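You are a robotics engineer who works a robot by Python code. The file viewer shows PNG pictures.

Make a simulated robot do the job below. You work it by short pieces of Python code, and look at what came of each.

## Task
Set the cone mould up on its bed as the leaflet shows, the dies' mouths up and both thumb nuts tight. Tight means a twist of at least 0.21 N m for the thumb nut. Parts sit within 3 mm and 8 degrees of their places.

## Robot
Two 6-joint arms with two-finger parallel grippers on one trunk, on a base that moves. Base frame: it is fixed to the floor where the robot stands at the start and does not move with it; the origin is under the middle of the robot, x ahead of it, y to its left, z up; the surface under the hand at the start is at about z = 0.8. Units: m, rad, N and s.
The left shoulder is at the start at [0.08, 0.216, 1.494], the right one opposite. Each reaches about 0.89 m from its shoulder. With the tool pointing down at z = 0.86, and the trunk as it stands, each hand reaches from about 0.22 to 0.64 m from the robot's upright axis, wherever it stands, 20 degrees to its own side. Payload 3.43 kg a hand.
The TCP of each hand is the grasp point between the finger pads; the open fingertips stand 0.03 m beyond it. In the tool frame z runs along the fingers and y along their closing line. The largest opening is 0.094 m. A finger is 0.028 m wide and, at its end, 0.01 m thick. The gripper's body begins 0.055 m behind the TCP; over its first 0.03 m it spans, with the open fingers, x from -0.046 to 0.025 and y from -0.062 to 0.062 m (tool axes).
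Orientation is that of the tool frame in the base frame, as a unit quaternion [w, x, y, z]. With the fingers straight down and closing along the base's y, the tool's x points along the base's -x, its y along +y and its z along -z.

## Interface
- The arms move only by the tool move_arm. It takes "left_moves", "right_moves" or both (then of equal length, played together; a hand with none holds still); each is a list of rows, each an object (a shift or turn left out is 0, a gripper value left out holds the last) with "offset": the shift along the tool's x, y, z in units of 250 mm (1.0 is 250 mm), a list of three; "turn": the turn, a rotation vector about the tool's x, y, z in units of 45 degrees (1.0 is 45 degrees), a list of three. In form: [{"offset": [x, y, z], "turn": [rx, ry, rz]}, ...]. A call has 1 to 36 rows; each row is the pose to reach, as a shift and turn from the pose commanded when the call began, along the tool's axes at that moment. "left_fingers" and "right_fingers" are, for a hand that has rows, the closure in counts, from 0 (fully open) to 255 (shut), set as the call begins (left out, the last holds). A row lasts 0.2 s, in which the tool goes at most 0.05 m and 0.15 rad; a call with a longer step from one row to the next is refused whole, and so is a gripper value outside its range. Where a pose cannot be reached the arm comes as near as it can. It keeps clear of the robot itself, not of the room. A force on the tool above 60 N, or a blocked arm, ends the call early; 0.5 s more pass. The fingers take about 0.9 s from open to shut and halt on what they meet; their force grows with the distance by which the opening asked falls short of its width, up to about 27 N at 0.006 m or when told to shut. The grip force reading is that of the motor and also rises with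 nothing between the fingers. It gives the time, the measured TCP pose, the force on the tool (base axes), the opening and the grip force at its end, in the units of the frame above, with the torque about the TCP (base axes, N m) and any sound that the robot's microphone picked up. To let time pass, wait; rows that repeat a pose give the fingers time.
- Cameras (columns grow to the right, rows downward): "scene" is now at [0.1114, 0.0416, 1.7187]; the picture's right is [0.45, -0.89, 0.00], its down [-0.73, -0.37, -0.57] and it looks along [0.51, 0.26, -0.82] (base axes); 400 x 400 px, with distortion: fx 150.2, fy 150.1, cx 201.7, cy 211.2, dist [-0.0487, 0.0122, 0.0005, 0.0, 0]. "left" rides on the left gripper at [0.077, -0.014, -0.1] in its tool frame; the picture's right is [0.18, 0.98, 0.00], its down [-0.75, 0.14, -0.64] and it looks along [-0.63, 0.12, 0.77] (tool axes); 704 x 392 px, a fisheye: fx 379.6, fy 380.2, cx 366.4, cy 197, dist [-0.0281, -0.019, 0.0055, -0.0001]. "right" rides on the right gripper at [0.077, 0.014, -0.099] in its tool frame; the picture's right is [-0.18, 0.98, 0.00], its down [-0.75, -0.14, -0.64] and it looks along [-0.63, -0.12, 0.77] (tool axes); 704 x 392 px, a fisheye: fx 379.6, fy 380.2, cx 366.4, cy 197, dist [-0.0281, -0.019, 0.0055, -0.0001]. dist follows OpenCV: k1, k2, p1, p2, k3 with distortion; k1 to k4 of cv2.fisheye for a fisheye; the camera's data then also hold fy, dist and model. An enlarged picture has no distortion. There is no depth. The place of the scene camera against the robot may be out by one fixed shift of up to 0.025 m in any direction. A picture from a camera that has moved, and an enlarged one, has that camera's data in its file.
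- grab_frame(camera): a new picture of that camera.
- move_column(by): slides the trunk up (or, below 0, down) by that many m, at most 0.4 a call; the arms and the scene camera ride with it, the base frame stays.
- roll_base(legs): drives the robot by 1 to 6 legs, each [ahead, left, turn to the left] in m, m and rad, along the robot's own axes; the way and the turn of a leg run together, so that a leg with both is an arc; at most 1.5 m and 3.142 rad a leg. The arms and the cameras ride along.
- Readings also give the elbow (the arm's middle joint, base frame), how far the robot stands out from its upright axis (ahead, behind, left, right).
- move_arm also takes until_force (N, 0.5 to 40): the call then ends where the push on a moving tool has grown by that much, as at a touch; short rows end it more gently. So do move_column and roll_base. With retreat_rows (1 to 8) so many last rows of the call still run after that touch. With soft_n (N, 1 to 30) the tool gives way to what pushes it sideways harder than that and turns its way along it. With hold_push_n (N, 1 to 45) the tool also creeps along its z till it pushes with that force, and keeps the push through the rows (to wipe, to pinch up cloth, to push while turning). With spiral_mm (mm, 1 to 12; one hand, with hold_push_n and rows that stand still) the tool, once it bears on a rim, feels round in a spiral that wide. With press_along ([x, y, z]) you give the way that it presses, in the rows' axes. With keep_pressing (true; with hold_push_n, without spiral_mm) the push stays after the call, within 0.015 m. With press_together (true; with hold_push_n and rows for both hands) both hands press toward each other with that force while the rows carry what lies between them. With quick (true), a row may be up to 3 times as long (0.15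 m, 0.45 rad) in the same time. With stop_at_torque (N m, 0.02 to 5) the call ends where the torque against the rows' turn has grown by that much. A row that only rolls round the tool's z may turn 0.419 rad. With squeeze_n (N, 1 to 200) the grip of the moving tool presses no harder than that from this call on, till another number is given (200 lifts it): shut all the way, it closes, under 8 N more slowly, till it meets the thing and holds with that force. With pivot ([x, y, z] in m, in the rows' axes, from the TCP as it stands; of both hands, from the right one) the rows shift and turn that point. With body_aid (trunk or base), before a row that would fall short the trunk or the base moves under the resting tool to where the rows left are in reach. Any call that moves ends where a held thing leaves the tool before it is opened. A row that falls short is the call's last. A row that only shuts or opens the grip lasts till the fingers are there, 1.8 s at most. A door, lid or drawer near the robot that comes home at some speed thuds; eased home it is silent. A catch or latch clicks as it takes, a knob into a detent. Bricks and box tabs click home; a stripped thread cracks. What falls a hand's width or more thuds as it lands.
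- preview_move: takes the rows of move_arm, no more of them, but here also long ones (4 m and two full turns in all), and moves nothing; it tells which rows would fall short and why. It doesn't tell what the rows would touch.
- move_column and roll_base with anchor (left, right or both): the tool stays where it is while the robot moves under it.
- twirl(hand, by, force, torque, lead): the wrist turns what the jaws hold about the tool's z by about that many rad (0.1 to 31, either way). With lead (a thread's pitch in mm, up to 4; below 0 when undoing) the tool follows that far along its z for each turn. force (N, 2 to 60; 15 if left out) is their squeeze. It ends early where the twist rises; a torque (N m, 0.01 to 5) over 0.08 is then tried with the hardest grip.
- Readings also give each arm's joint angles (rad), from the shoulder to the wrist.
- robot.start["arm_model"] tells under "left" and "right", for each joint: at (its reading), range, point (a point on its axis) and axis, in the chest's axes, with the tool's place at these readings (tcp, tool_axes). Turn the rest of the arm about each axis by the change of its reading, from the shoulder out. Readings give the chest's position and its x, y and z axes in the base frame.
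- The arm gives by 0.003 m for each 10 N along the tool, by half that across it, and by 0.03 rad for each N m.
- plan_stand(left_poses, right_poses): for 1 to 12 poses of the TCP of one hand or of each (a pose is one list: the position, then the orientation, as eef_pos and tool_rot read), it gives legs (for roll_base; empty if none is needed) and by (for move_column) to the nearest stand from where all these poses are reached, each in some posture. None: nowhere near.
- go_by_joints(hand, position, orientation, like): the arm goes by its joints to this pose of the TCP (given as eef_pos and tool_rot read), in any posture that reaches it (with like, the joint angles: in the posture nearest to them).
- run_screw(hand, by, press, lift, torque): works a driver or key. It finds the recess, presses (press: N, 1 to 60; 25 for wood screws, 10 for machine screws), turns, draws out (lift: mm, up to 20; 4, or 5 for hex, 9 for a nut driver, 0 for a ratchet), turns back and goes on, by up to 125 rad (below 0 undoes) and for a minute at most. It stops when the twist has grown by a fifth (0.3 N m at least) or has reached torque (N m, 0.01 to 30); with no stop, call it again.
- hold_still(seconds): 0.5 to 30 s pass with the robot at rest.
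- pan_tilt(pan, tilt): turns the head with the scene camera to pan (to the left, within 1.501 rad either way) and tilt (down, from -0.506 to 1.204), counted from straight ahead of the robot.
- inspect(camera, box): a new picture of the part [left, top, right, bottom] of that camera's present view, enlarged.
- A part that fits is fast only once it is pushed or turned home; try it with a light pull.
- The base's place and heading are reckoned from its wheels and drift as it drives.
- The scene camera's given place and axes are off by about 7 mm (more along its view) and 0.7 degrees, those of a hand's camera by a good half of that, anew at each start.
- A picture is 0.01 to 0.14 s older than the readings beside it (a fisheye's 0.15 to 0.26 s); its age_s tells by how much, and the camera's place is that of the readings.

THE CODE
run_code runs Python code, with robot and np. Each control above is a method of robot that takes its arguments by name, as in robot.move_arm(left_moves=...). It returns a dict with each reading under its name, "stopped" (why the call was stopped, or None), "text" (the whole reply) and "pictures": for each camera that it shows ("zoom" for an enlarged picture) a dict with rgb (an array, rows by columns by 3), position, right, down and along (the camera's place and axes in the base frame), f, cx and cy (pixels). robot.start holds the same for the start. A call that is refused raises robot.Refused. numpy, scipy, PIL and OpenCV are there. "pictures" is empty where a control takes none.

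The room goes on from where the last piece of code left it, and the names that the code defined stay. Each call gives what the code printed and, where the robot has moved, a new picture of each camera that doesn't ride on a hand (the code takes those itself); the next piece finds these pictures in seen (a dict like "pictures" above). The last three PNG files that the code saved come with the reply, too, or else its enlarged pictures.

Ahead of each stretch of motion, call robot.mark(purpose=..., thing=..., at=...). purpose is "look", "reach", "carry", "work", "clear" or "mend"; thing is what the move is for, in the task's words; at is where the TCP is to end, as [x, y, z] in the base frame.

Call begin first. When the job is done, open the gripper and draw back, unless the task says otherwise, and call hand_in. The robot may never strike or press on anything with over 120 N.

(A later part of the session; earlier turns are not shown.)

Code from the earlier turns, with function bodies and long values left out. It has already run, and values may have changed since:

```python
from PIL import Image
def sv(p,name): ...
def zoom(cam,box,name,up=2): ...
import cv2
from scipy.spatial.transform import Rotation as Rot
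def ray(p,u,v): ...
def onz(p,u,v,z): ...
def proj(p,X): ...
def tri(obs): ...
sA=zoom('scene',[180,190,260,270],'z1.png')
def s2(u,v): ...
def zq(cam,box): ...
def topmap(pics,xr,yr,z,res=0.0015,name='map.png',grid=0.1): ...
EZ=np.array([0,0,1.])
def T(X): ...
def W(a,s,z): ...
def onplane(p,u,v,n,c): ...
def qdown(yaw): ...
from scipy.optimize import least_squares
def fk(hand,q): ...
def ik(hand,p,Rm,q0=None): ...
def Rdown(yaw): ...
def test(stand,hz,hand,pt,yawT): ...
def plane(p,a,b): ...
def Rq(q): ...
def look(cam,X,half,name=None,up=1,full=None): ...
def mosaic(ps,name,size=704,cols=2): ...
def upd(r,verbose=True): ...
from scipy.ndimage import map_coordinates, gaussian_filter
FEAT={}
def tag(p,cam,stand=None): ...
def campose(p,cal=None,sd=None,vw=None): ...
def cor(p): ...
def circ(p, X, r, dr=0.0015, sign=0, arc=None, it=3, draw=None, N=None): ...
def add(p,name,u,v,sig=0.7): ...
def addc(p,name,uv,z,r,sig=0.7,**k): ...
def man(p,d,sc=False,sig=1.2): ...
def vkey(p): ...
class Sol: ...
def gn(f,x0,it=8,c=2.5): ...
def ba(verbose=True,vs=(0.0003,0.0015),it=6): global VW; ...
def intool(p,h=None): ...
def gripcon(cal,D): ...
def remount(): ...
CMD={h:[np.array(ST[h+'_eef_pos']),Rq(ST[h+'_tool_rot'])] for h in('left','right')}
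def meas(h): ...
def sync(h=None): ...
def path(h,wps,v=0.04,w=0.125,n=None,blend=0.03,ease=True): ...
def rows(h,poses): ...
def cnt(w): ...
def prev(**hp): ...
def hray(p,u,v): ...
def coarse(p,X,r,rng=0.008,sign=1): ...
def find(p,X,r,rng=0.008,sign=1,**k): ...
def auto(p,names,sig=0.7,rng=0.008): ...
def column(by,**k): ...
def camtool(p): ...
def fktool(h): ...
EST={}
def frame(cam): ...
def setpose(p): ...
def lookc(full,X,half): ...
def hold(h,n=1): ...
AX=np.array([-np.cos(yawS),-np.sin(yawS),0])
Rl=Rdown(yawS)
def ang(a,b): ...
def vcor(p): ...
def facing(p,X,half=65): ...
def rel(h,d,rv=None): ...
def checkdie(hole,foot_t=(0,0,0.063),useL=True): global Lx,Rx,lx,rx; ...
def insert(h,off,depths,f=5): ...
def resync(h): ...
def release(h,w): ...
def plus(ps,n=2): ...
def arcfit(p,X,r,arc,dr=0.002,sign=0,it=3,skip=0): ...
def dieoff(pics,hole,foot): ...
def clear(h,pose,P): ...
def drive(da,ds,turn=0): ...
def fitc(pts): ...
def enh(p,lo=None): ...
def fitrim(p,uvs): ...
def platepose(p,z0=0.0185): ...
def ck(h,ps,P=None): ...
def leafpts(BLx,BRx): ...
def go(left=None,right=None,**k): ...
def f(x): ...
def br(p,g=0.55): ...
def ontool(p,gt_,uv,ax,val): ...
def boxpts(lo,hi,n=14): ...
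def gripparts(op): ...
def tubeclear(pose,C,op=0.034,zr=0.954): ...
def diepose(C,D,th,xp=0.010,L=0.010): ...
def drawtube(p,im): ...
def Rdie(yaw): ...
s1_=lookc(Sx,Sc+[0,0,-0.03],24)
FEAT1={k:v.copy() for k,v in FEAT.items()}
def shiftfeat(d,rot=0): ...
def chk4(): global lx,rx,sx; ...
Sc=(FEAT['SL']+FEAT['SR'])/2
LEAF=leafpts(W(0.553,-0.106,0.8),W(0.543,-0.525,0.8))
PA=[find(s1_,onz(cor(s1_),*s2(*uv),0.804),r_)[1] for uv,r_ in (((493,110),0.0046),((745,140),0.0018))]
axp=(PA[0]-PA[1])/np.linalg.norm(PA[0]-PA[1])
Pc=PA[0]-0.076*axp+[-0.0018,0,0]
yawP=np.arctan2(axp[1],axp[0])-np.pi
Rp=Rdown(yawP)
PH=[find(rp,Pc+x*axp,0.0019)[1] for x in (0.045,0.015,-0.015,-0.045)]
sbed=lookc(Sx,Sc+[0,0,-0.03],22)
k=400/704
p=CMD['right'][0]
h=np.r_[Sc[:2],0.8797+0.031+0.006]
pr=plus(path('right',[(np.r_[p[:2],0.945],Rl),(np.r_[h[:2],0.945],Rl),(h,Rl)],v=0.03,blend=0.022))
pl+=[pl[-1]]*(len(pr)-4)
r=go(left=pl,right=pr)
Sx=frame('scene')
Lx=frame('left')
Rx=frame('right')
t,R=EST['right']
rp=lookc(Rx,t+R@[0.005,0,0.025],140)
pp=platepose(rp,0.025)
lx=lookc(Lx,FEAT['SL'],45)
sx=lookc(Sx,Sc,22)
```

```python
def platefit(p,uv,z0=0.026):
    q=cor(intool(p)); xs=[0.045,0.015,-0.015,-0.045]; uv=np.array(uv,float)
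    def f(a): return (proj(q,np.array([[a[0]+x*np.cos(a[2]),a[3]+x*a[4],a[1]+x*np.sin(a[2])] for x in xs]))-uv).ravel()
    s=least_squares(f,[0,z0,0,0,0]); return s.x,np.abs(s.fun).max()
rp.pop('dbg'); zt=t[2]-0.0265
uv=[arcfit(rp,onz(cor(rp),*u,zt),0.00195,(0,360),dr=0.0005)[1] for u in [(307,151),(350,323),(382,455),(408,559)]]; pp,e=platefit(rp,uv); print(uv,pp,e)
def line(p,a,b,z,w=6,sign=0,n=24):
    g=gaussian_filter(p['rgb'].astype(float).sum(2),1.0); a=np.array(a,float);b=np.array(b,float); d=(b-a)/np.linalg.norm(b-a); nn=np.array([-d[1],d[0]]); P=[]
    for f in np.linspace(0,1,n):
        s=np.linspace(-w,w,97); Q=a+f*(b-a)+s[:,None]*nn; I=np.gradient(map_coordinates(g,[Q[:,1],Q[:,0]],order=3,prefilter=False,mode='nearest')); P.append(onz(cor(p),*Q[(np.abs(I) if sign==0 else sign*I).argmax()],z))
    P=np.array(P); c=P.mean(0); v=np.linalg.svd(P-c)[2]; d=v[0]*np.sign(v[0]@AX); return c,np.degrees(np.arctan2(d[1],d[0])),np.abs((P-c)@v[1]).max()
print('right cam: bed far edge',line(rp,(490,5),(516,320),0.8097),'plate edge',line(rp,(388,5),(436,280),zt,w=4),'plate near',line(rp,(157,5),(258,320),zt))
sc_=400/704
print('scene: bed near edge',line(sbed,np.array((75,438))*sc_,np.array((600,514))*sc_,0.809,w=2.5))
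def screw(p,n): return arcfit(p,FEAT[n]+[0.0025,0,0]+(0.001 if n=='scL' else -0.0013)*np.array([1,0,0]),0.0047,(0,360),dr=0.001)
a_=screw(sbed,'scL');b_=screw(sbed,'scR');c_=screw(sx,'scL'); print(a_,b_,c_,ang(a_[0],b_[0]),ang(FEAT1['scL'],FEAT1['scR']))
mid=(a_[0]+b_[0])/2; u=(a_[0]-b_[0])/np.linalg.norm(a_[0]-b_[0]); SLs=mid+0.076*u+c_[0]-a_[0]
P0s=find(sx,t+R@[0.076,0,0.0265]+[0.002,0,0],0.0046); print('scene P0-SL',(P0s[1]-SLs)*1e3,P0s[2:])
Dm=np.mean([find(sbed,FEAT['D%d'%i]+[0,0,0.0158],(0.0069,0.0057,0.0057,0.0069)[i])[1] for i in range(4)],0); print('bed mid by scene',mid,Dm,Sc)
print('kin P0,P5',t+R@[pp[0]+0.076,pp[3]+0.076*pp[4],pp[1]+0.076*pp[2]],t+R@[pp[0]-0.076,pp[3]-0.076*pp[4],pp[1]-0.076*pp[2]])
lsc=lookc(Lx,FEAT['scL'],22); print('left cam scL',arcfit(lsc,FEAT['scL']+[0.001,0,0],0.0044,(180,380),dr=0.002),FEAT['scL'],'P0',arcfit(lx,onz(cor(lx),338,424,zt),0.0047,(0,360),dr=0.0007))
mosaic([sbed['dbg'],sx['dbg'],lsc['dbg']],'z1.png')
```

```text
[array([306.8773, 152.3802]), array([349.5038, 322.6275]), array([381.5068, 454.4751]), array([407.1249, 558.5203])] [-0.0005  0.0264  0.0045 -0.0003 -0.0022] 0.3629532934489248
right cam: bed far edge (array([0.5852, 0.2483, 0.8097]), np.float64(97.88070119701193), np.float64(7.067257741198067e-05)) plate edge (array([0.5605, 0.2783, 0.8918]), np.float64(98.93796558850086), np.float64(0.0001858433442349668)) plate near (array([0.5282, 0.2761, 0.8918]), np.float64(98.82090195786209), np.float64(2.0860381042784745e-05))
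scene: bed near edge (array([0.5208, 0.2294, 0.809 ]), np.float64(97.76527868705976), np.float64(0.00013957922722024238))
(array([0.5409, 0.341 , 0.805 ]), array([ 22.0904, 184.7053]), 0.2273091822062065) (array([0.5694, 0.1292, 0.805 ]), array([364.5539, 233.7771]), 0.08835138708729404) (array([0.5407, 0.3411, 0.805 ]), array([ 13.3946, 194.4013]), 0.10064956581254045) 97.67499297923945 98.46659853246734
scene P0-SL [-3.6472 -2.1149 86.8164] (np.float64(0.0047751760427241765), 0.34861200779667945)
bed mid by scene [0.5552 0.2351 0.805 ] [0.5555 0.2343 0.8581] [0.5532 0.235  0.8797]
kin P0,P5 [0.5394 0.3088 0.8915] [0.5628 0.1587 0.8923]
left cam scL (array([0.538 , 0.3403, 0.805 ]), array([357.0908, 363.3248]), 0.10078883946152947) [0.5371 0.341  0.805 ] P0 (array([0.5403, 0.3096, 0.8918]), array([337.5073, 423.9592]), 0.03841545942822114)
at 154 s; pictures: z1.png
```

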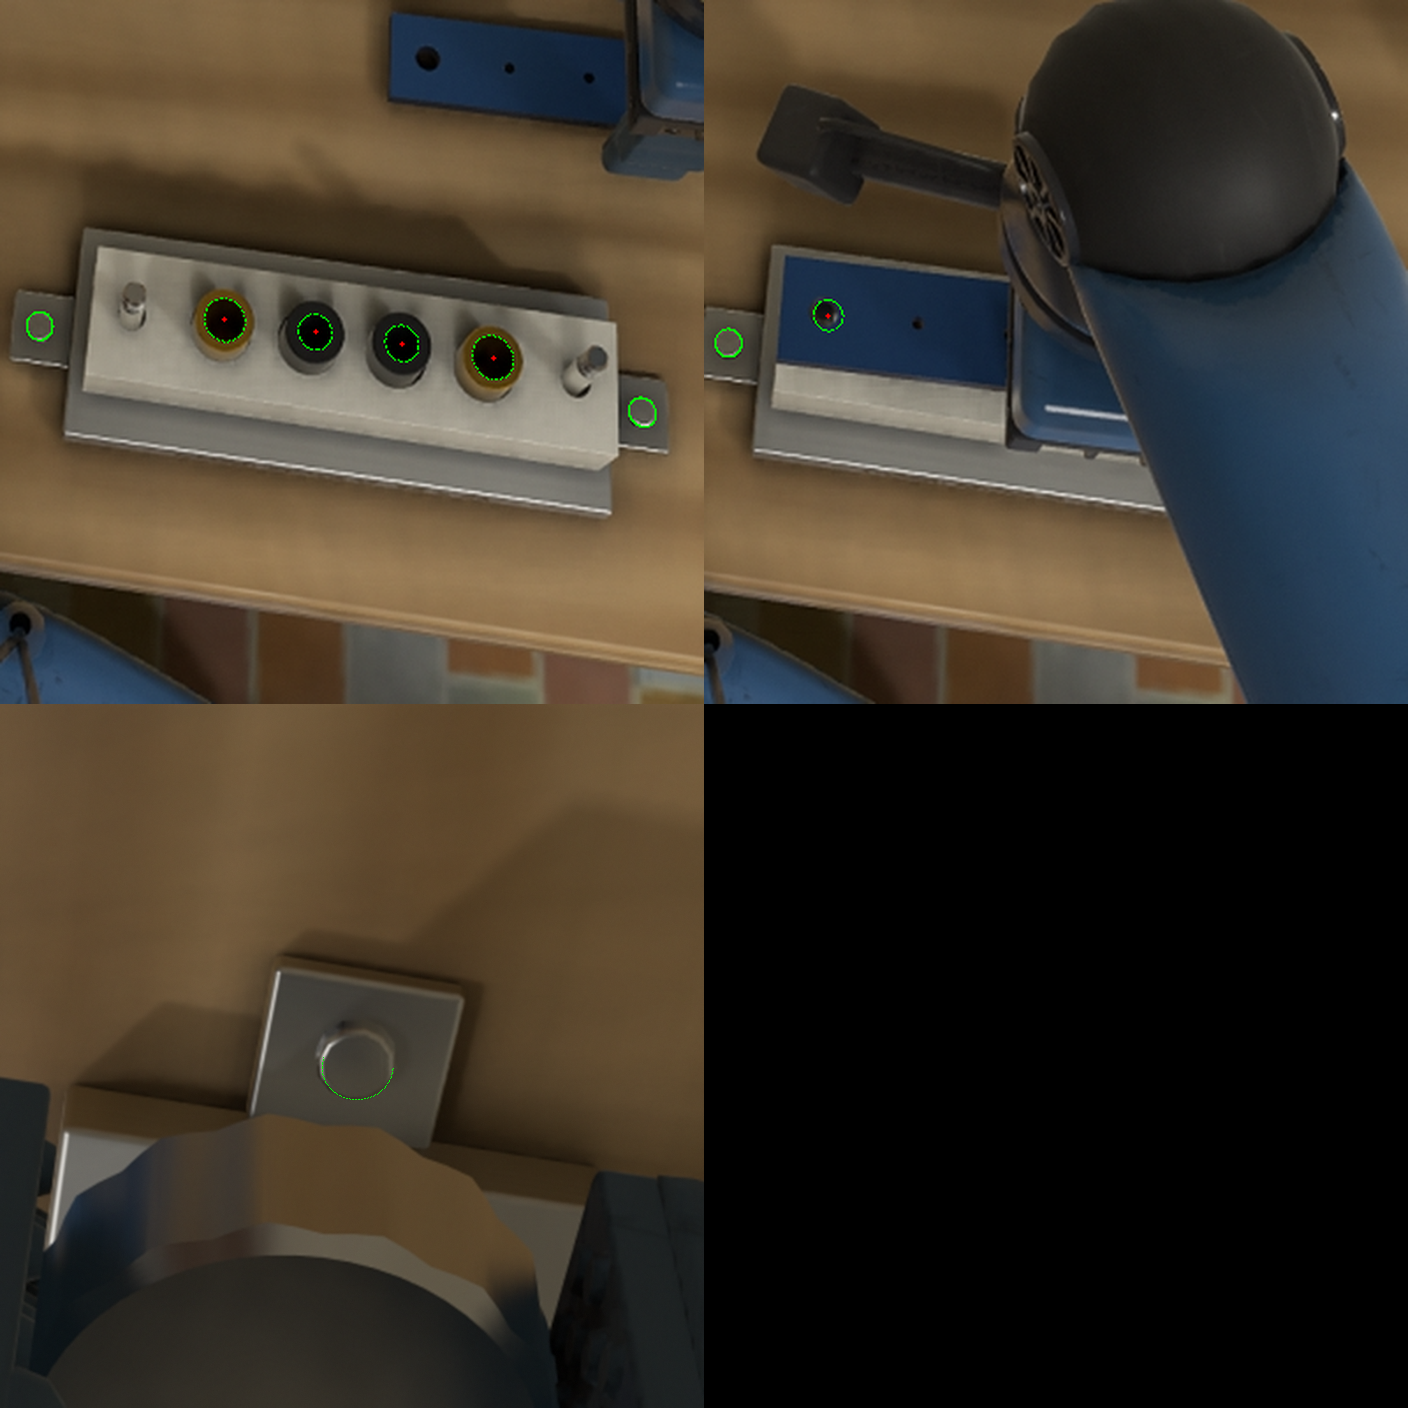

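```python
shiftfeat([-0.0022,-0.0063],np.radians(-0.68)); Sc=(FEAT['SL']+FEAT['SR'])/2; d=FEAT['SL']-FEAT['SR']; yawS=np.arctan2(d[1],d[0])-np.pi; AX=np.array([-np.cos(yawS),-np.sin(yawS),0]); NA=np.cross(AX,EZ); Rl=Rdown(yawS); Rr=Rdown(yawS+np.pi); print(Sc,np.degrees(yawS))
CMD['right']=list(EST['right'])
r=go(right=[rel('right',[0.0009,0.0001,-0.004],[0,0,np.radians(-1.1)])]*3)
def chkplate():
    global rp,sx,lx
    Sx=frame('scene');Lx=frame('left');Rx=frame('right'); t,R=EST['right']; zt=t[2]-0.0264
    rp=lookc(Rx,t+R@[0.005,0,0.025],140); lx=lookc(Lx,FEAT['SL'],45); sx=lookc(Sx,FEAT['SL']+[0,0.01,0],12)
    e=[proj(cor(rp),np.r_[(Sc+0.035*NA+k*AX)[:2],0.8097])[0] for k in (0.045,-0.015)]; c,a,_=line(rp,*e,0.8097,w=8)
    pc=t+R@[pp[0],pp[3],pp[1]]; pa=R@[1,pp[4],pp[2]]; print('z',t[2],'across',((pc-c)@NA+0.035)*1e3,'turn',np.degrees(np.arctan2(pa[1],pa[0]))-a,'along kin',(pc-Sc)@AX*1e3)
    lsc=lookc(Lx,FEAT['scL'],22); s=arcfit(lsc,FEAT['scL'],0.0044,(180,380),dr=0.0015)[0]; P=arcfit(lx,pc+0.076*pa,0.0047,(170,390),dr=0.0015); d=P[0]-(s-0.031*AX); print('left cam P0-SL',d@NA*1e3,d@AX*1e3,P[2])
    mosaic([sx,lx['dbg']],'z1.png')
chkplate()
```

```text
[0.5522 0.2344 0.8797] -82.222210182634
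t 154.4 stopped: None chest z 1.4943 {'left_mean force': [-0.54, -0.32, -0.69], 'right_mean force': [0.09, 0.28, -1.06], "right joints allow a turn about the tool's z of": [0.873, -5.061]}
  right [0.5544 0.2344 0.9144] err mm [ 2.2 -0.   0.1] mrad [2. 1. 4.] F [1.2, 0.2, -1.2] M [0.05, -0.02, 0.0] open 0.032 grip 26.9
z 0.9139425169278994 across 0.7393808311417573 turn -0.072426284183706 along kin -0.5863608478518297
left cam P0-SL 0.9778227188498146 -0.45527113879584535 0.03799145076182177
at 154 s; pictures: scene, z1.png
```

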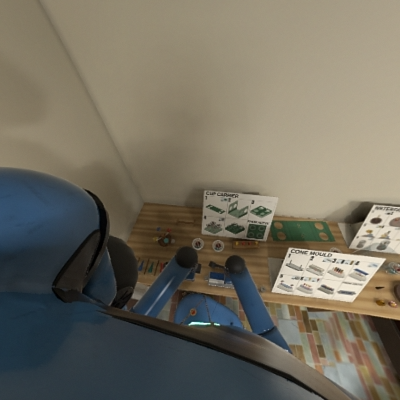

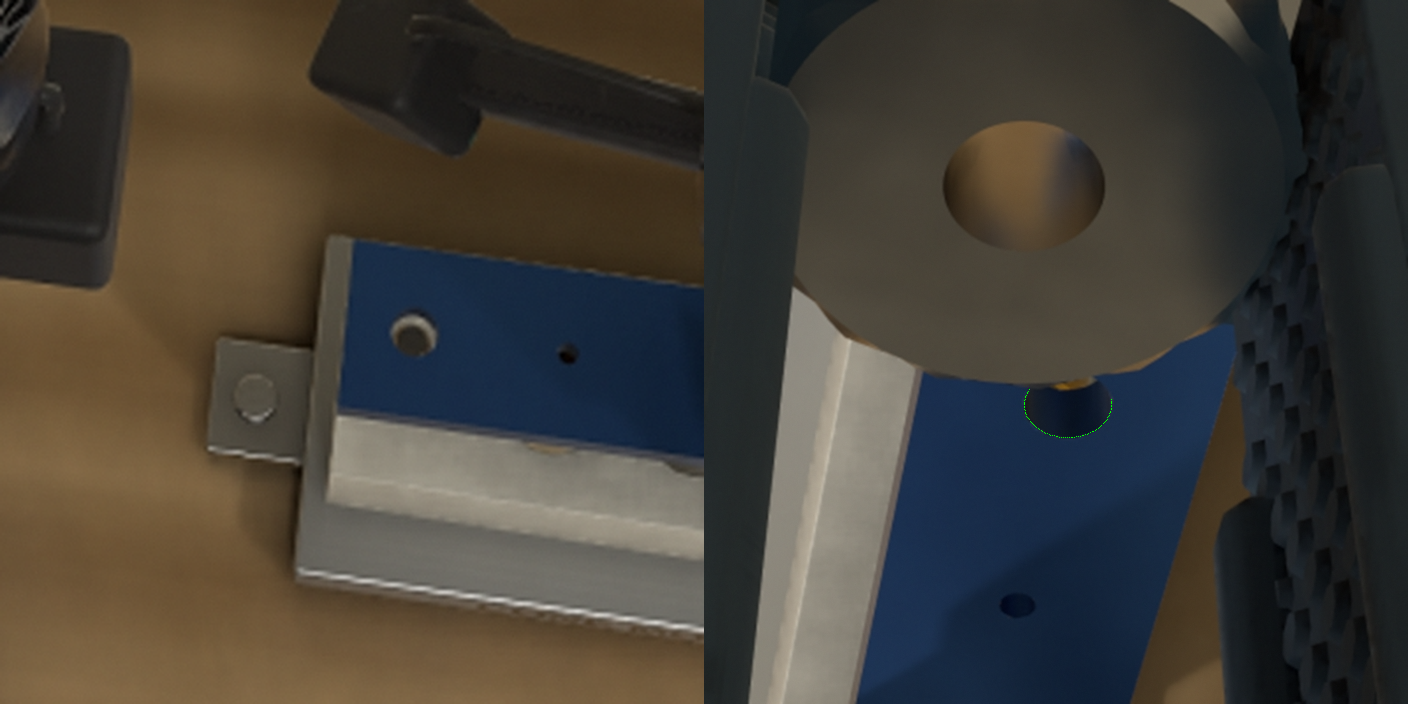

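```python
o=0.0005*NA-0.0004*AX
r=insert('right',o,[1,2,3,4.5,6,8,11,14,17,20,22,23.5,25],f=3.5)
Rx=frame('right');Lx=frame('left');Sx=frame('scene'); print(EST['right'][0])
mosaic([lookc(Sx,FEAT['SL']+[0,-0.02,0],15),lookc(Rx,Sc+[0,0,-0.015],140)],'z1.png')
```

```text
t 157.6 stopped: stopped in row 13 (right hand): the force on the tool changed by as much as was asked; the commanded pose now lies on the row's line, as far along as the tool got chest z 1.4943 {"right joints allow a turn about the tool's z of": [0.873, -5.061], 'stopped in row 13 (right hand)': "the force on the tool changed by as much as was asked; the commanded pose now lies on the row's line, as far along as the tool got"}
  right [0.5532 0.2345 0.8929] err mm [ 0.9 -0.2  3.5] mrad [-1.  1.  3.] F [0.9, 0.9, -1.1] M [0.02, -0.01, 0.0] open 0.032 grip 27.2
[0.5532 0.2336 0.8919]
at 158 s; pictures: scene, z1.png
```

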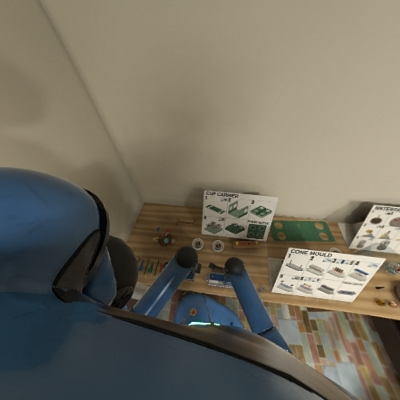

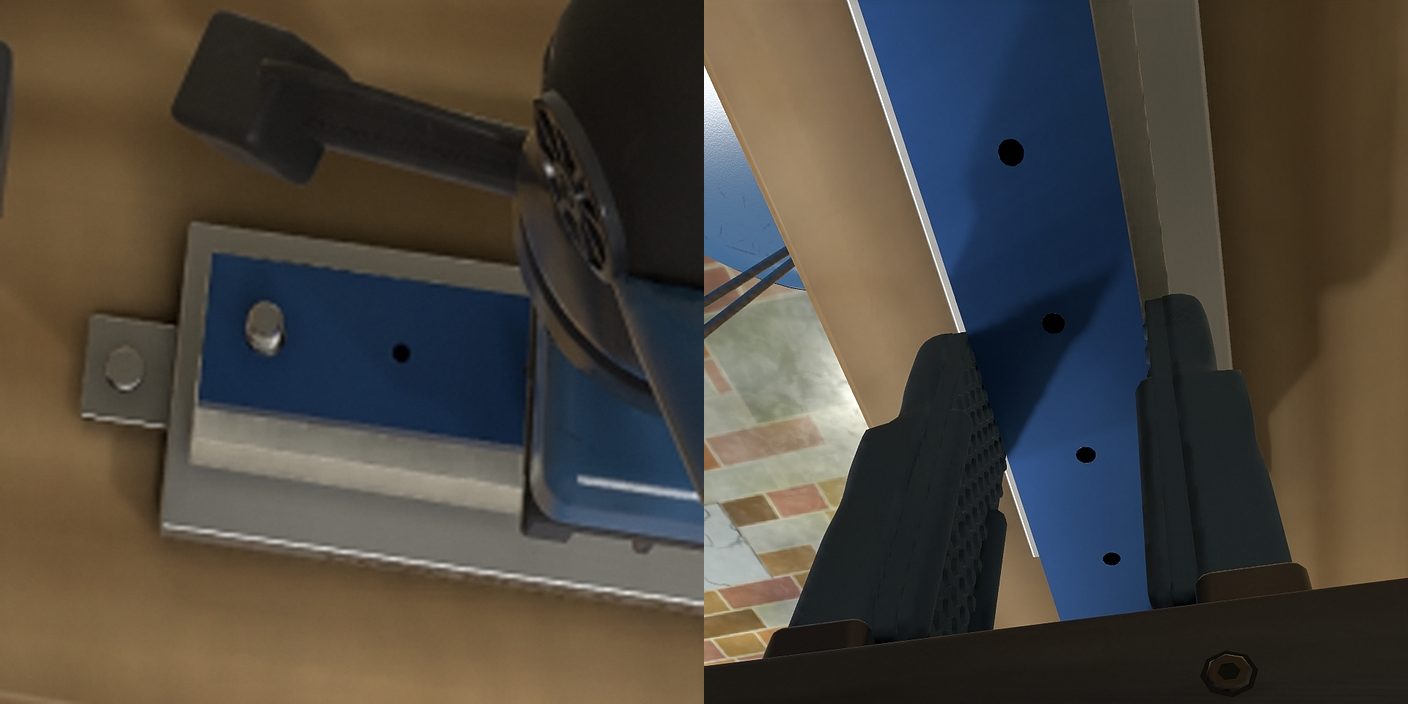

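```python
def nutinhand(h):
    F_=frame(h); t,R=EST[h]; p=lookc(F_,t+R@[0,0,0.018],60); z=0.018
    for i in range(3):
        X=t+R@[0,0,z]; X0=max((find(p,X,0.0044,rng=0.004,sign=s) for s in (1,-1)),key=lambda a:-a[3]-abs(a[2]-0.0044)*1e3)[1]
        w,X,rr,res=circ(p,X0,0.0044,dr=0.0006); Xt=R.T@(X-t); c=R.T@(cor(p)['position']-t); Xt=c+(Xt-c)*0.004365/rr; z=Xt[2]
    print(h,'nut in hand',Xt*1e3,res); return Xt
NL=nutinhand('left')
sn=lookc(Sx,W(0.562,-0.06,0.8143),14); N1=W(0.562,-0.061,0.8143)
N1s=find(tag(sA,'scene',0),W(0.566,-0.056,0.8143),0.0044,rng=0.012)[1]; c=(FEAT1['SL']+FEAT1['SR'])/2; N1=c+Rot.from_euler('z',np.radians(-0.68)).apply(N1s-c)+[-0.0022,-0.0063,0]; print(T(N1))
CMD['right']=list(EST['right']); CMD['left']=list(EST['left'])
robot.mark(purpose='clear',thing='blue pin plate',at=(CMD['right'][0]+[0,0,0.05]).tolist())
release('right',0.05)
p=CMD['right'][0]
pr=plus(path('right',[(np.r_[p[:2],0.945],Rl),(np.r_[N1[:2],0.935],Rl),(np.r_[N1[:2],0.855],Rl)],v=0.032,blend=0.022))
print([round(float(clear('right',x,LEAF)[0].min()),3) for x in pr+[(np.r_[N1[:2],0.832],Rl)]])
hl_=FEAT['SL']+[0,0,0.016+0.052]-Rl@NL
pl=plus(path('left',[(hl_,Rl)],n=7)); pl=hold('left',len(pr)-len(pl))+pl
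robot.mark(purpose='carry',thing='thumb nut, to the left stud',at=(FEAT['SL']+[0,0,0.034]).tolist())
r=go(left=pl,right=pr)
Sx=frame('scene');Lx=frame('left');Rx=frame('right'); Image.fromarray(np.hstack([Lx['rgb'],Rx['rgb']])).save('z1.png')
la=lookc(Lx,FEAT['SL']+[0,0,-0.01],60); ra=lookc(Rx,N1,60); mosaic([la,ra],'z2.png')
```

```text
left nut in hand [-0.4647  0.1053 17.4927] 0.001268797117542561
[ 0.5548 -0.0609  0.8143]
t 158.7 stopped: None chest z 1.4943 {'left_mean force': [0.06, -0.03, -0.72], 'right_mean force': [0.02, 0.18, -0.21], "right joints allow a turn about the tool's z of": [0.873, -5.061]}
  right [0.5533 0.2346 0.8927] err mm [0.1 1.  0.8] mrad [-0. -1.  2.] F [0.4, -0.7, 0.4] M [0.03, -0.02, 0.01] open 0.0497 grip 0.0
[0.2, 0.201, 0.192, 0.166, 0.137, 0.109, 0.084, 0.062, 0.044, 0.03, 0.026, 0.015, 0.011, 0.011, 0.011, 0.001]
t 162.0 stopped: None chest z 1.4943 {'left_mean force': [0.31, -0.18, -0.59], 'right_mean force': [-0.13, 0.03, -0.13], "left joints allow a turn about the tool's z of": [2.269, -3.665], "right joints allow a turn about the tool's z of": [1.571, -4.363]}
  left [0.5418 0.31   0.9672] err mm [ 0. -0.  2.] mrad [0. 0. 6.] F [-0.7, -0.3, -0.4] M [-0.01, 0.01, -0.02] open 0.0285 grip 27.3
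  right [0.5562 0.0332 0.8559] err mm [-1.1  1.7  0.9] mrad [0. 0. 2.] F [0.6, -0.5, -1.2] M [-0.03, 0.01, 0.0] open 0.0497 grip 0.1
at 162 s; pictures: scene, z1.png, z2.png
```

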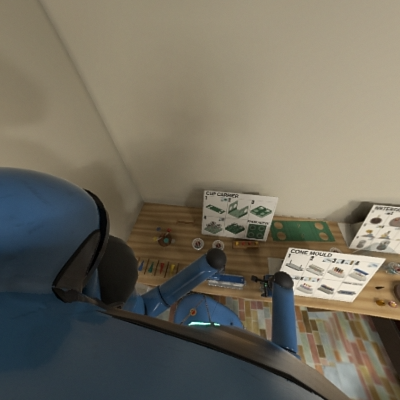

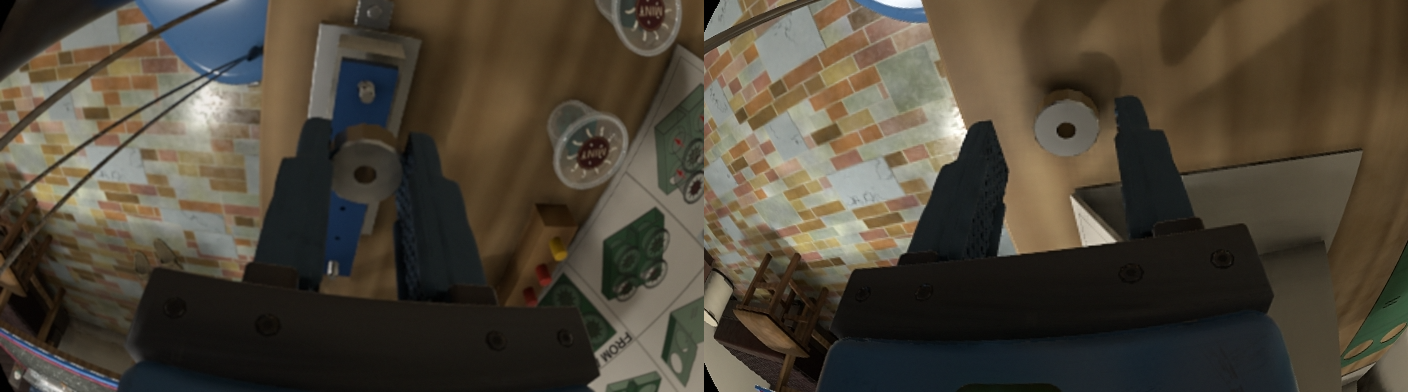

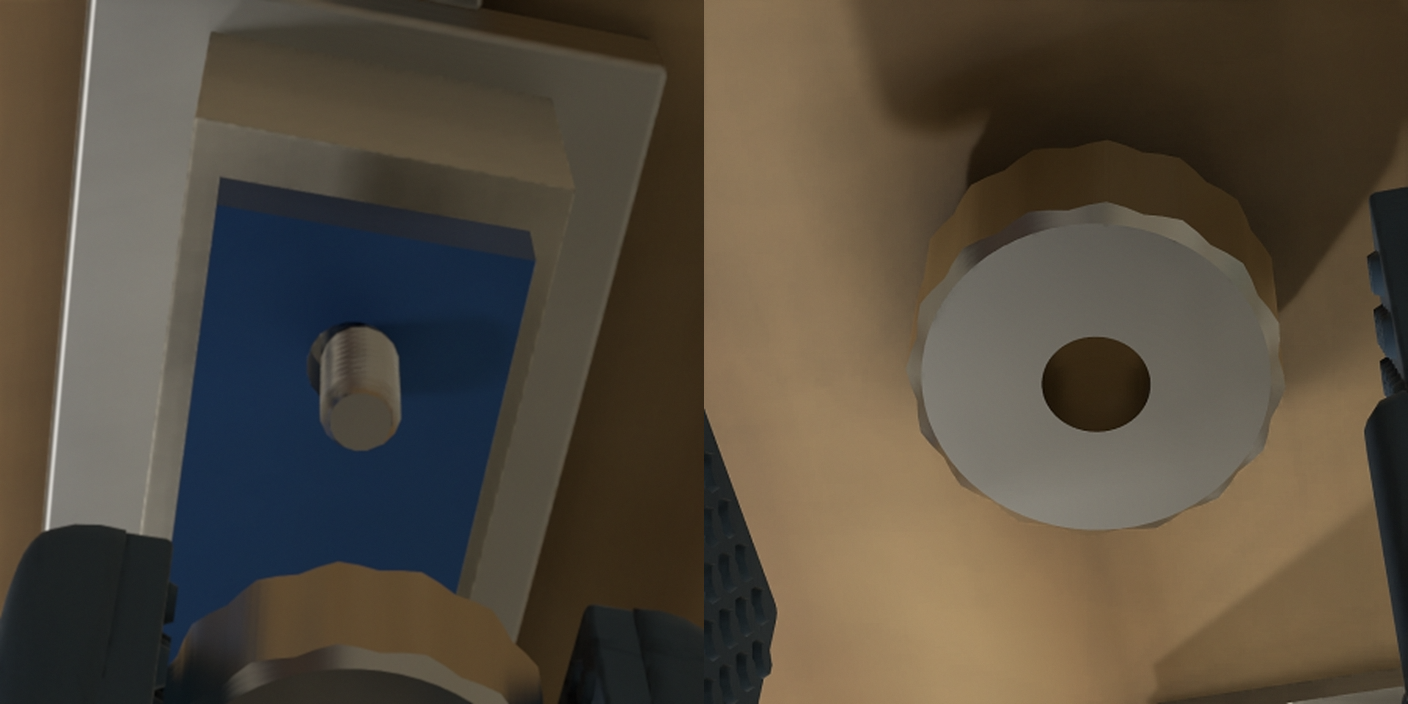

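```python
q=cor(la); St=onz(q,361,421,0.8797); LMK=np.array([onz(q,219,205,0.864),onz(q,535,261,0.864)]); print(St,FEAT['SL'],LMK-St,np.linalg.norm(LMK[0]-LMK[1]))
BLx=onz(cor(Rx),367,194,0.80); print('leaflet BL',T(BLx),'foot',T(onz(cor(Rx),658,150,0.80))); LEAF=leafpts(BLx,BLx+W(-0.010,-0.42,0))
w,N1,rr,res=find(ra,N1,0.0044); print(T(N1),rr)
from scipy.spatial import cKDTree
def fine(pose,P,op=0.05): 
    tr=cKDTree(P); return {k:round(float(tr.query(pose[0]+Q@pose[1].T)[0].min()),3) for k,Q in gripparts(op).items()}
gn1=np.r_[N1[:2],0.832]; fc=fine((gn1,Rl),LEAF); print(fc); assert min(fc.values())>0.008
CMD['right']=list(EST['right']); CMD['left']=list(EST['left'])
pl=plus(path('left',[(St+[0,0,0.016+0.004]-Rl@NL,Rl)],n=5)); pr=plus(path('right',[(gn1,Rl)],n=5))
r=go(left=pl,right=pr)
Lx=frame('left');Rx=frame('right'); la2=lookc(Lx,St+[0,0.008,-0.01],60); ra2=lookc(Rx,N1,65); mosaic([la2,ra2],'z1.png'); print(proj(cor(la2),LMK),EST['left'][0])
t,R=EST['right']; X=find(ra2,N1,0.0044); print(R.T@(X[1]-t),X[2])
```

```text
[0.543  0.3094 0.8797] [0.5419 0.3096 0.8797] [[-0.0181  0.0104 -0.0157]
 [ 0.0137  0.0148 -0.0157]] 0.032105779593092985
leaflet BL [ 0.5488 -0.1114  0.8   ] foot [ 0.7409 -0.1148  0.8   ]
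[ 0.5572 -0.0632  0.8143] 0.004366088619294539
{'rail': 0.023, 'house': 0.023, 'motor': 0.024, 'flange': 0.043, 'tips': 0.034, 'fing': 0.032, 'cam': 0.11}
t 163.4 stopped: None chest z 1.4943 {'left_mean force': [0.48, 0.05, -1.19], 'right_mean force': [-0.36, 0.1, -0.36], "left joints allow a turn about the tool's z of": [2.269, -3.665], "right joints allow a turn about the tool's z of": [1.571, -4.363]}
  left [0.5444 0.3087 0.9157] err mm [ 1.6 -1.2 -1.5] mrad [-0.  3. -4.] F [0.4, -0.1, -0.7] M [0.03, -0.02, -0.02] open 0.0285 grip 26.6
  right [0.5596 0.029  0.8316] err mm [-0.4 -0.6 -0.4] mrad [-0.  0.  2.] F [1.4, -0.5, -1.1] M [-0.02, 0.0, -0.02] open 0.0497 grip 0.1
[[132.8714 241.9084]
 [548.0541 307.0374]] [0.5435 0.3087 0.9154]
[0.0006 0.0007 0.0168] 0.004381587272070928
at 163 s; pictures: scene, z1.png
```

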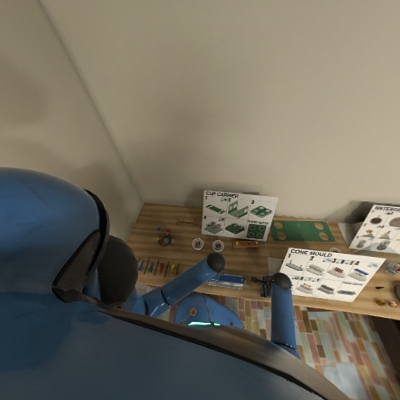

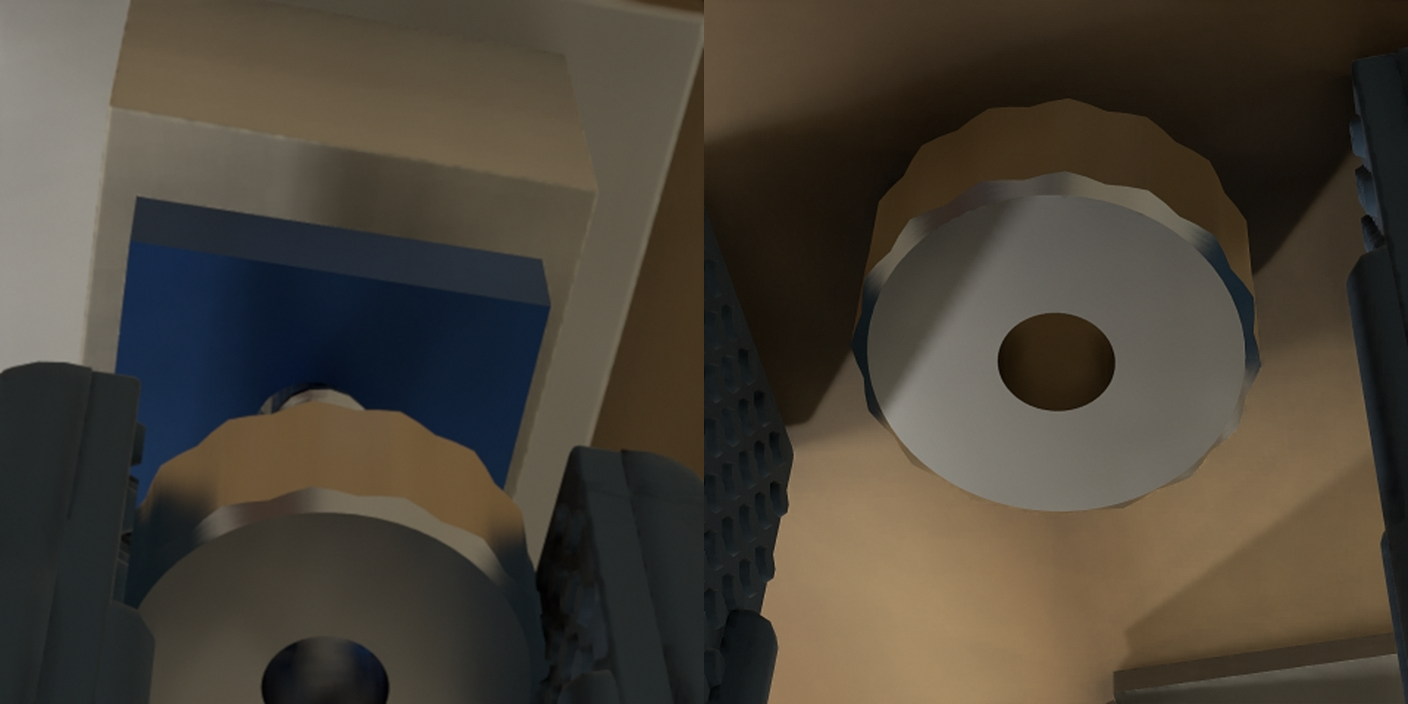

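```python
CMD['right']=list(EST['right']); CMD['left']=list(EST['left']); tl,Rl_=EST['left']
dl=np.mean([onz(cor(la2),132,240,0.864),onz(cor(la2),550,306,0.864)]-LMK,0); off=tl+Rl_@(NL+[0,0,0.016])-(St+dl); print(off)
d=X[1]-EST['right'][0]; d[2]=0
r=go(left=[rel('left',[-off[0],-off[1],0])]*5,right=[rel('right',d)]*5,right_fingers=255)
assert 0.026<r['right_opening']<0.032
Lx=frame('left'); la3=lookc(Lx,St+[0,0.008,-0.01],60)
def warpshift(pa,pb,X,half=0.004,res=0.00005):
    a=np.arange(-half,half,res); XX,YY=np.meshgrid(a,a,indexing='ij'); I=[]
    for p in (pa,pb):
        uv=proj(cor(p),np.stack([X[0]+XX,X[1]+YY,np.full_like(XX,X[2])],-1).reshape(-1,3)).astype(np.float32).reshape(XX.shape+(2,)); im=p['rgb'].astype(np.float32); I.append(cv2.remap((im[...,2]-im[...,0])/(im.sum(2)+10),uv[...,0],uv[...,1],cv2.INTER_LINEAR))
    m=int(0.0022/res); sc=cv2.matchTemplate(I[1],I[0][m:-m,m:-m],cv2.TM_CCOEFF_NORMED); i,j=np.unravel_index(sc.argmax(),sc.shape); return np.array([(i-m)*res,(j-m)*res,0]),sc.max()
ws=[warpshift(la,la3,x) for x in LMK]; print(ws); tl,Rl_=EST['left']; off=tl+Rl_@(NL+[0,0,0.016])-(St+np.mean([a[0] for a in ws],0)); print(off)
assert np.linalg.norm(off[:2])<0.0015
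r=insert('left',off*0.7,[0.8,1.6,2.4,3.2,4,5,6,7,8],f=4)
resync('left'); print(EST['left'][0])
```

```text
[ 0.0007 -0.0013  0.0022]
t 164.5 stopped: None chest z 1.4943 {'left_mean force': [-0.05, -0.06, -0.48], 'right_mean force': [-0.41, -0.02, 0.58], "left joints allow a turn about the tool's z of": [2.269, -3.665], "right joints allow a turn about the tool's z of": [1.571, -4.363]}
  left [0.5433 0.3097 0.9174] err mm [ 0.5 -0.3  2. ] mrad [-1.  3. -1.] F [-0.6, -0.2, -0.4] M [0.02, 0.03, -0.02] open 0.0285 grip 26.7
  right [0.5602 0.0295 0.8314] err mm [ 0.5 -0.   0.3] mrad [1. 0. 1.] F [0.6, 0.3, 0.3] M [0.0, 0.01, 0.01] open 0.028 grip 26.9
[(array([-0.0006,  0.0001,  0.    ]), np.float32(0.99795103)), (array([-0.0005,  0.0002,  0.    ]), np.float32(0.9953635))]
[-0.0002  0.0009  0.0031]
t 166.7 stopped: None chest z 1.4943 {"left joints allow a turn about the tool's z of": [2.269, -3.665]}
  left [0.5441 0.311  0.9094] err mm [1.  1.8 1.4] mrad [-1.  2. -1.] F [0.3, 0.1, -0.2] M [0.0, 0.03, -0.01] open 0.0285 grip 27.2
[0.5433 0.3104 0.9089]
at 167 s; pictures: scene, 502_zoom.png
```

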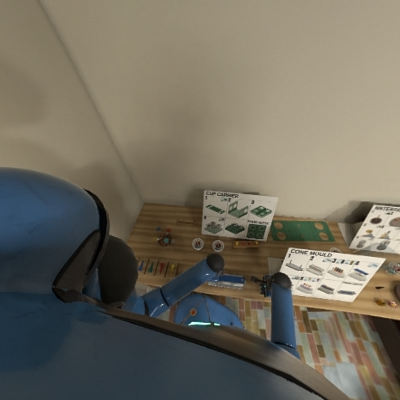

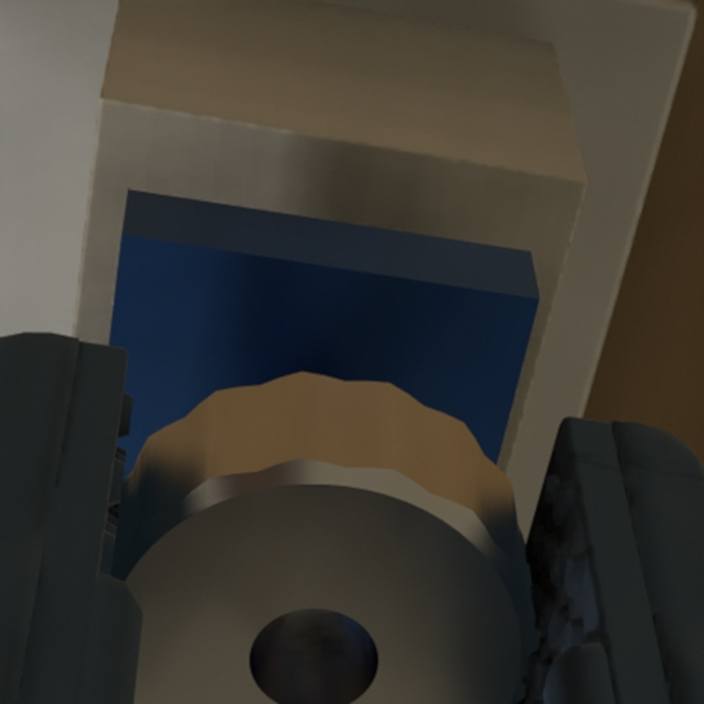

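```python
r=insert('left',[0.0002,0.0002],[1,2,3,4,5,6,7,8],f=4)
resync('left'); print(EST['left'][0]); print(r['text']); nutinhand('left');
```

```text
t 168.0 stopped: stopped in row 4 (left hand): the force on the tool changed by as much as was asked; the commanded pose now lies on the row's line, as far along as the tool got chest z 1.4943 {"left joints allow a turn about the tool's z of": [2.269, -3.665], 'stopped in row 4 (left hand)': "the force on the tool changed by as much as was asked; the commanded pose now lies on the row's line, as far along as the tool got"}
  left [0.5429 0.3096 0.9052] err mm [-0.2 -0.6  4.3] mrad [-0.  3. -2.] F [1.0, -0.3, -2.7] M [0.02, 0.02, -0.03] open 0.0284 grip 26.9
[0.5427 0.3108 0.9053]
t: 168.0
left_eef_pos: [0.5429, 0.3096, 0.9052]
left_tool_rot: [-0.001, 0.659, 0.752, -0.001]
left_contact_force: [1.0, -0.3, -2.7]
left_torque: [0.02, 0.02, -0.03]
left_opening: 0.0284
left_grip_force: 26.9
left_joint angles: [-0.524, -0.34, 0.0, 1.934, 0.0, -1.593, -0.707]
left_elbow: [0.3066, 0.5251, 1.142]
right_eef_pos: [0.5605, 0.0296, 0.8314]
right_tool_rot: [0.0, 0.657, 0.754, 0.0]
right_contact_force: [-0.4, -0.5, 0.0]
right_torque: [0.01, 0.01, -0.02]
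right_opening: 0.028
right_grip_force: 26.9
right_joint angles: [-0.161, -0.175, 0.0, 1.56, -0.002, -1.386, 1.389]
right_elbow: [0.2559, 0.0426, 1.1316]
left joints allow a turn about the tool's z of: [2.269, -3.665]
trunk travel left (down, up): [-0.826, 0.014]
robot x, y, heading: [0.2485, 0.2702, -0.205]
stands out: [0.409, 0.403, 0.326, 0.348]
chest position: [0.2478, 0.27, 1.4943]
chest axes: [[0.9788, -0.2048, -0.0002], [0.2048, 0.9788, 0.0], [0.0002, 0.0, 1.0]]
head pan, tilt: [0.473, 0.962]
stopped in row 4 (left hand): the force on the tool changed by as much as was asked; the commanded pose now lies on the row's line, as far along as the tool got
left nut in hand [-0.7413  0.1891 18.2717] 0.0027708791828433103
at 168 s; pictures: scene, 511_zoom.png
```

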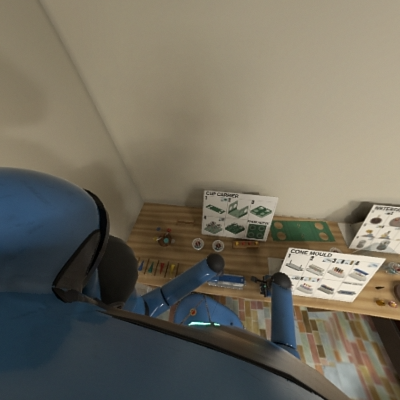

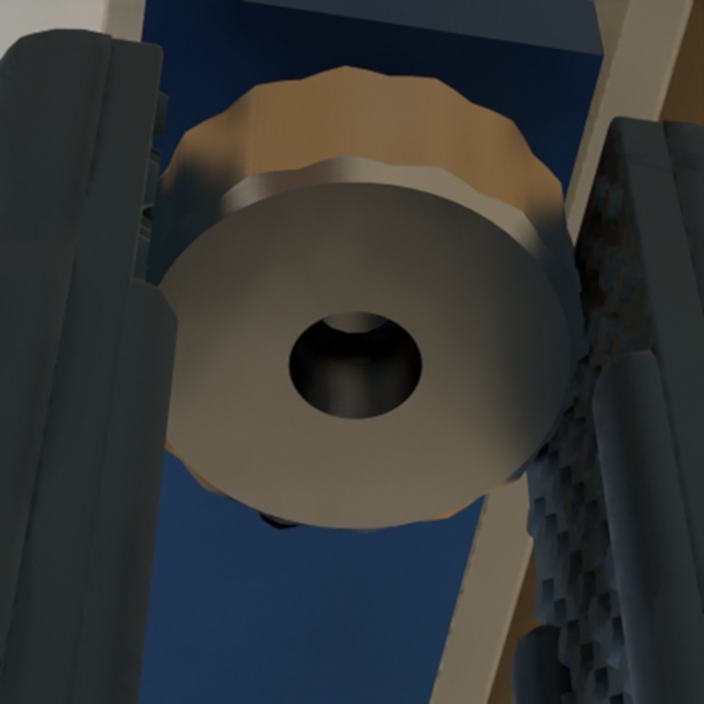

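```python
robot.mark(purpose='work',thing='left thumb nut',at=[*EST['left'][0][:2].tolist(),0.8975])
z0=EST['left'][0][2]-0.0183
r=upd(robot.twirl(hand='left',by=6.28,force=15,torque=0.30,lead=1.25)); print({a:b for a,b in r.items() if a not in robot.start})
n_=nutinhand('left'); print(EST['left'][0],Rot.from_matrix(EST['left'][1]@Rl.T).as_rotvec(),'nut top',z0,EST['left'][0][2]-n_[2])
```

```text
t 185.4 stopped: None
  left [0.5439, 0.3096, 0.9032] T [0.5875 0.2156 0.9032] F [0.2, 0.1, 0.4] M [-0.01, 0.03, -0.01] open 0.045 grip 0.0
  right [0.5604, 0.0295, 0.8314] T [ 0.5576 -0.0634  0.8314] F [-0.4, 0.3, 0.2] M [-0.03, 0.06, 0.0] open 0.028 grip 26.9
{'left_mean force': [-0.56, 0.13, -0.02], 'right_mean force': [0.46, 0.35, 0.37], 'fingers rolled': 6.283, 'strokes': 4}
left nut in hand [-0.6387  0.1952 17.8531] 0.0015749083112056098
[0.5431 0.3101 0.904 ] [ 0.0009 -0.0024 -0.0018] nut top 0.8870391861351583 0.8861835493158701
at 185 s; pictures: scene, 515_zoom.png
```

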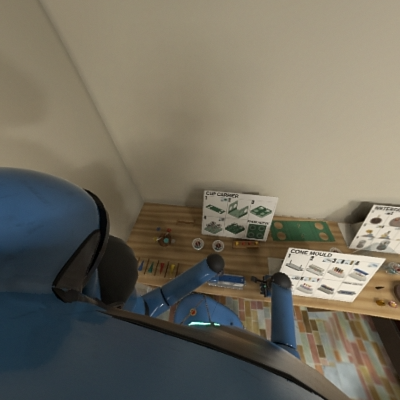

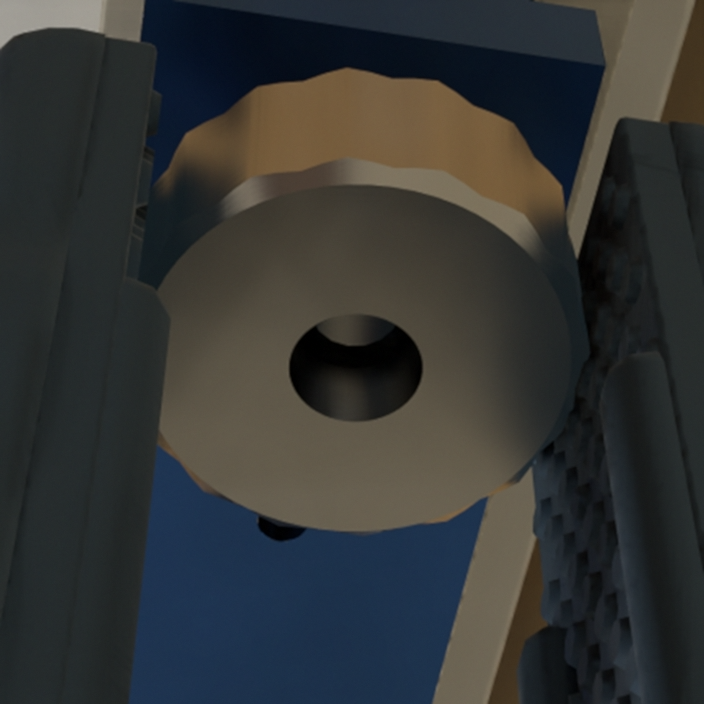

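```python
r=upd(robot.twirl(hand='left',by=31,force=15,torque=0.30,lead=1.25)); print({a:b for a,b in r.items() if a not in robot.start})
def nutpic(h,name='z1.png'):
    F_=frame(h); t,R=EST[h]; print(t,Rot.from_matrix(R@Rl.T).as_rotvec()); p=lookc(F_,t+R@[0,0,0.018],80); sv(p,name); return p
nutpic('left');
```

```text
t 247.2 stopped: None
  left [0.5434, 0.3098, 0.8997] T [0.5871 0.2159 0.8997] F [-0.9, 2.9, 2.1] M [0.0, -0.04, 0.05] open 0.0442 grip 0.1
  right [0.5604, 0.03, 0.8314] T [ 0.5577 -0.0629  0.8314] F [0.2, 0.5, 0.7] M [0.03, 0.01, 0.02] open 0.028 grip 26.7
{'left_mean force': [0.06, 1.12, 1.63], 'right_mean force': [-0.35, -0.07, 0.3], 'fingers rolled': 27.053, 'strokes': 10}
[0.544  0.3117 0.8993] [-0.0054 -0.0016 -1.9367]
at 247 s; pictures: scene, z1.png
```

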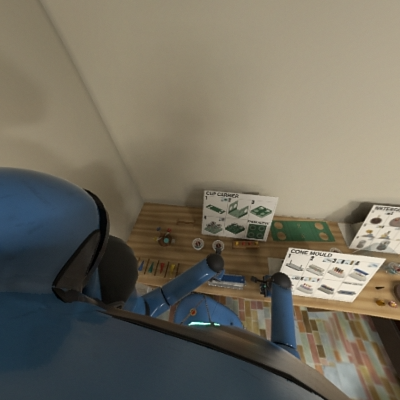

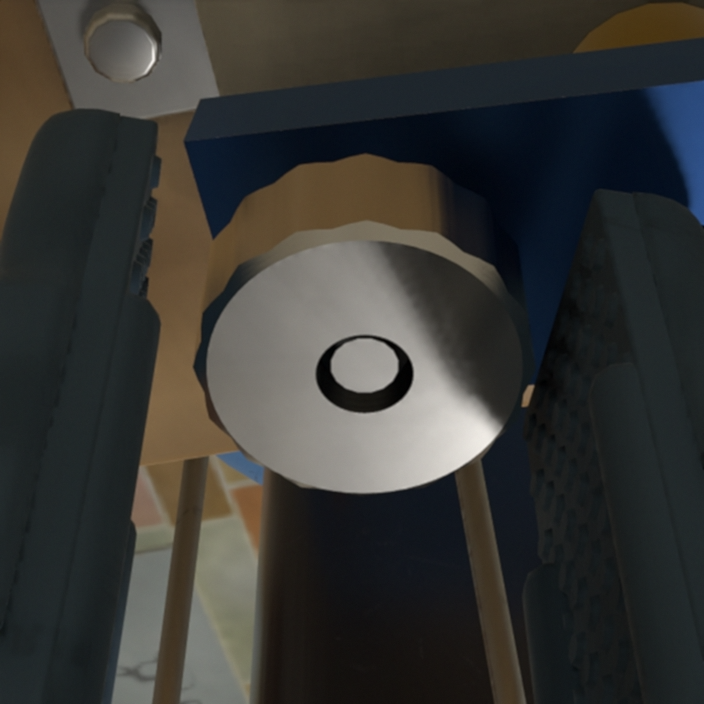

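```python
print(r['text'])
```

```text
t: 247.2
left_eef_pos: [0.5434, 0.3098, 0.8997]
left_tool_rot: [0.003, 0.993, -0.115, -0.002]
left_contact_force: [-0.9, 2.9, 2.1]
left_mean force: [0.06, 1.12, 1.63]
left_torque: [0.0, -0.04, 0.05]
left_opening: 0.0442
left_grip_force: 0.1
left_joint angles: [-0.515, -0.337, 0.0, 1.909, 0.005, -1.574, -2.651]
left_elbow: [0.3074, 0.5197, 1.1416]
right_eef_pos: [0.5604, 0.03, 0.8314]
right_tool_rot: [0.0, 0.657, 0.754, 0.0]
right_contact_force: [0.2, 0.5, 0.7]
right_mean force: [-0.35, -0.07, 0.3]
right_torque: [0.03, 0.01, 0.02]
right_opening: 0.028
right_grip_force: 26.7
right_joint angles: [-0.161, -0.175, 0.0, 1.56, -0.002, -1.384, 1.389]
right_elbow: [0.2559, 0.0426, 1.1316]
trunk travel left (down, up): [-0.827, 0.013]
robot x, y, heading: [0.2485, 0.2703, -0.205]
stands out: [0.409, 0.403, 0.327, 0.348]
chest position: [0.2466, 0.272, 1.4945]
chest axes: [[0.9788, -0.2046, 0.0002], [0.2046, 0.9788, -0.0006], [0.0, 0.0006, 1.0]]
head pan, tilt: [0.473, 0.962]
fingers rolled: 27.053
strokes: 10
at 247 s; pictures: none, as the robot has not moved
```

```python
def proof(h,tq=0.28,step=0.012,n=20):
    CMD[h]=list(EST[h]); r=go(**{h:hold(h,4),h+'_fingers':255},squeeze_n=200,gain=0.2); R0=meas(h)[1]
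    r=go(**{h:[rel(h,[0,0,0],[0,0,-step*(i+1)]) for i in range(n)]},stop_at_torque=tq)
    print('turned',Rot.from_matrix(meas(h)[1]@R0.T).as_rotvec()[2]); return r
pa=nutpic('left','z1.png'); r=proof('left'); pb=nutpic('left','z2.png')
```

```text
[0.544  0.3117 0.8993] [-0.0054 -0.0016 -1.9367]
t 248.6 stopped: None chest z 1.4944 {'left_mean force': [-0.22, 0.61, 1.15], 'right_mean force': [0.03, 0.01, 0.41], "left joints allow a turn about the tool's z of": [0.349, -5.585]}
  left [0.5444 0.3092 0.899 ] err mm [ 0.4 -2.5 -0.3] mrad [-2.  2. -0.] F [-0.6, -0.9, 1.2] M [-0.06, 0.04, -0.06] open 0.0283 grip 26.9
t 252.8 stopped: None chest z 1.4946 {"left joints allow a turn about the tool's z of": [0.0, -5.76]}
  left [0.5443 0.309  0.8989] err mm [ 0.2 -2.2 -0.4] mrad [-2. -1.  8.] F [3.2, 1.9, 0.9] M [-0.04, 0.01, 0.07] open 0.0283 grip 26.6
turned -0.2316931567997336
[0.5438 0.3096 0.8994] [-0.0063 -0.0007 -2.1681]
at 253 s; pictures: scene, z1.png, z2.png
```

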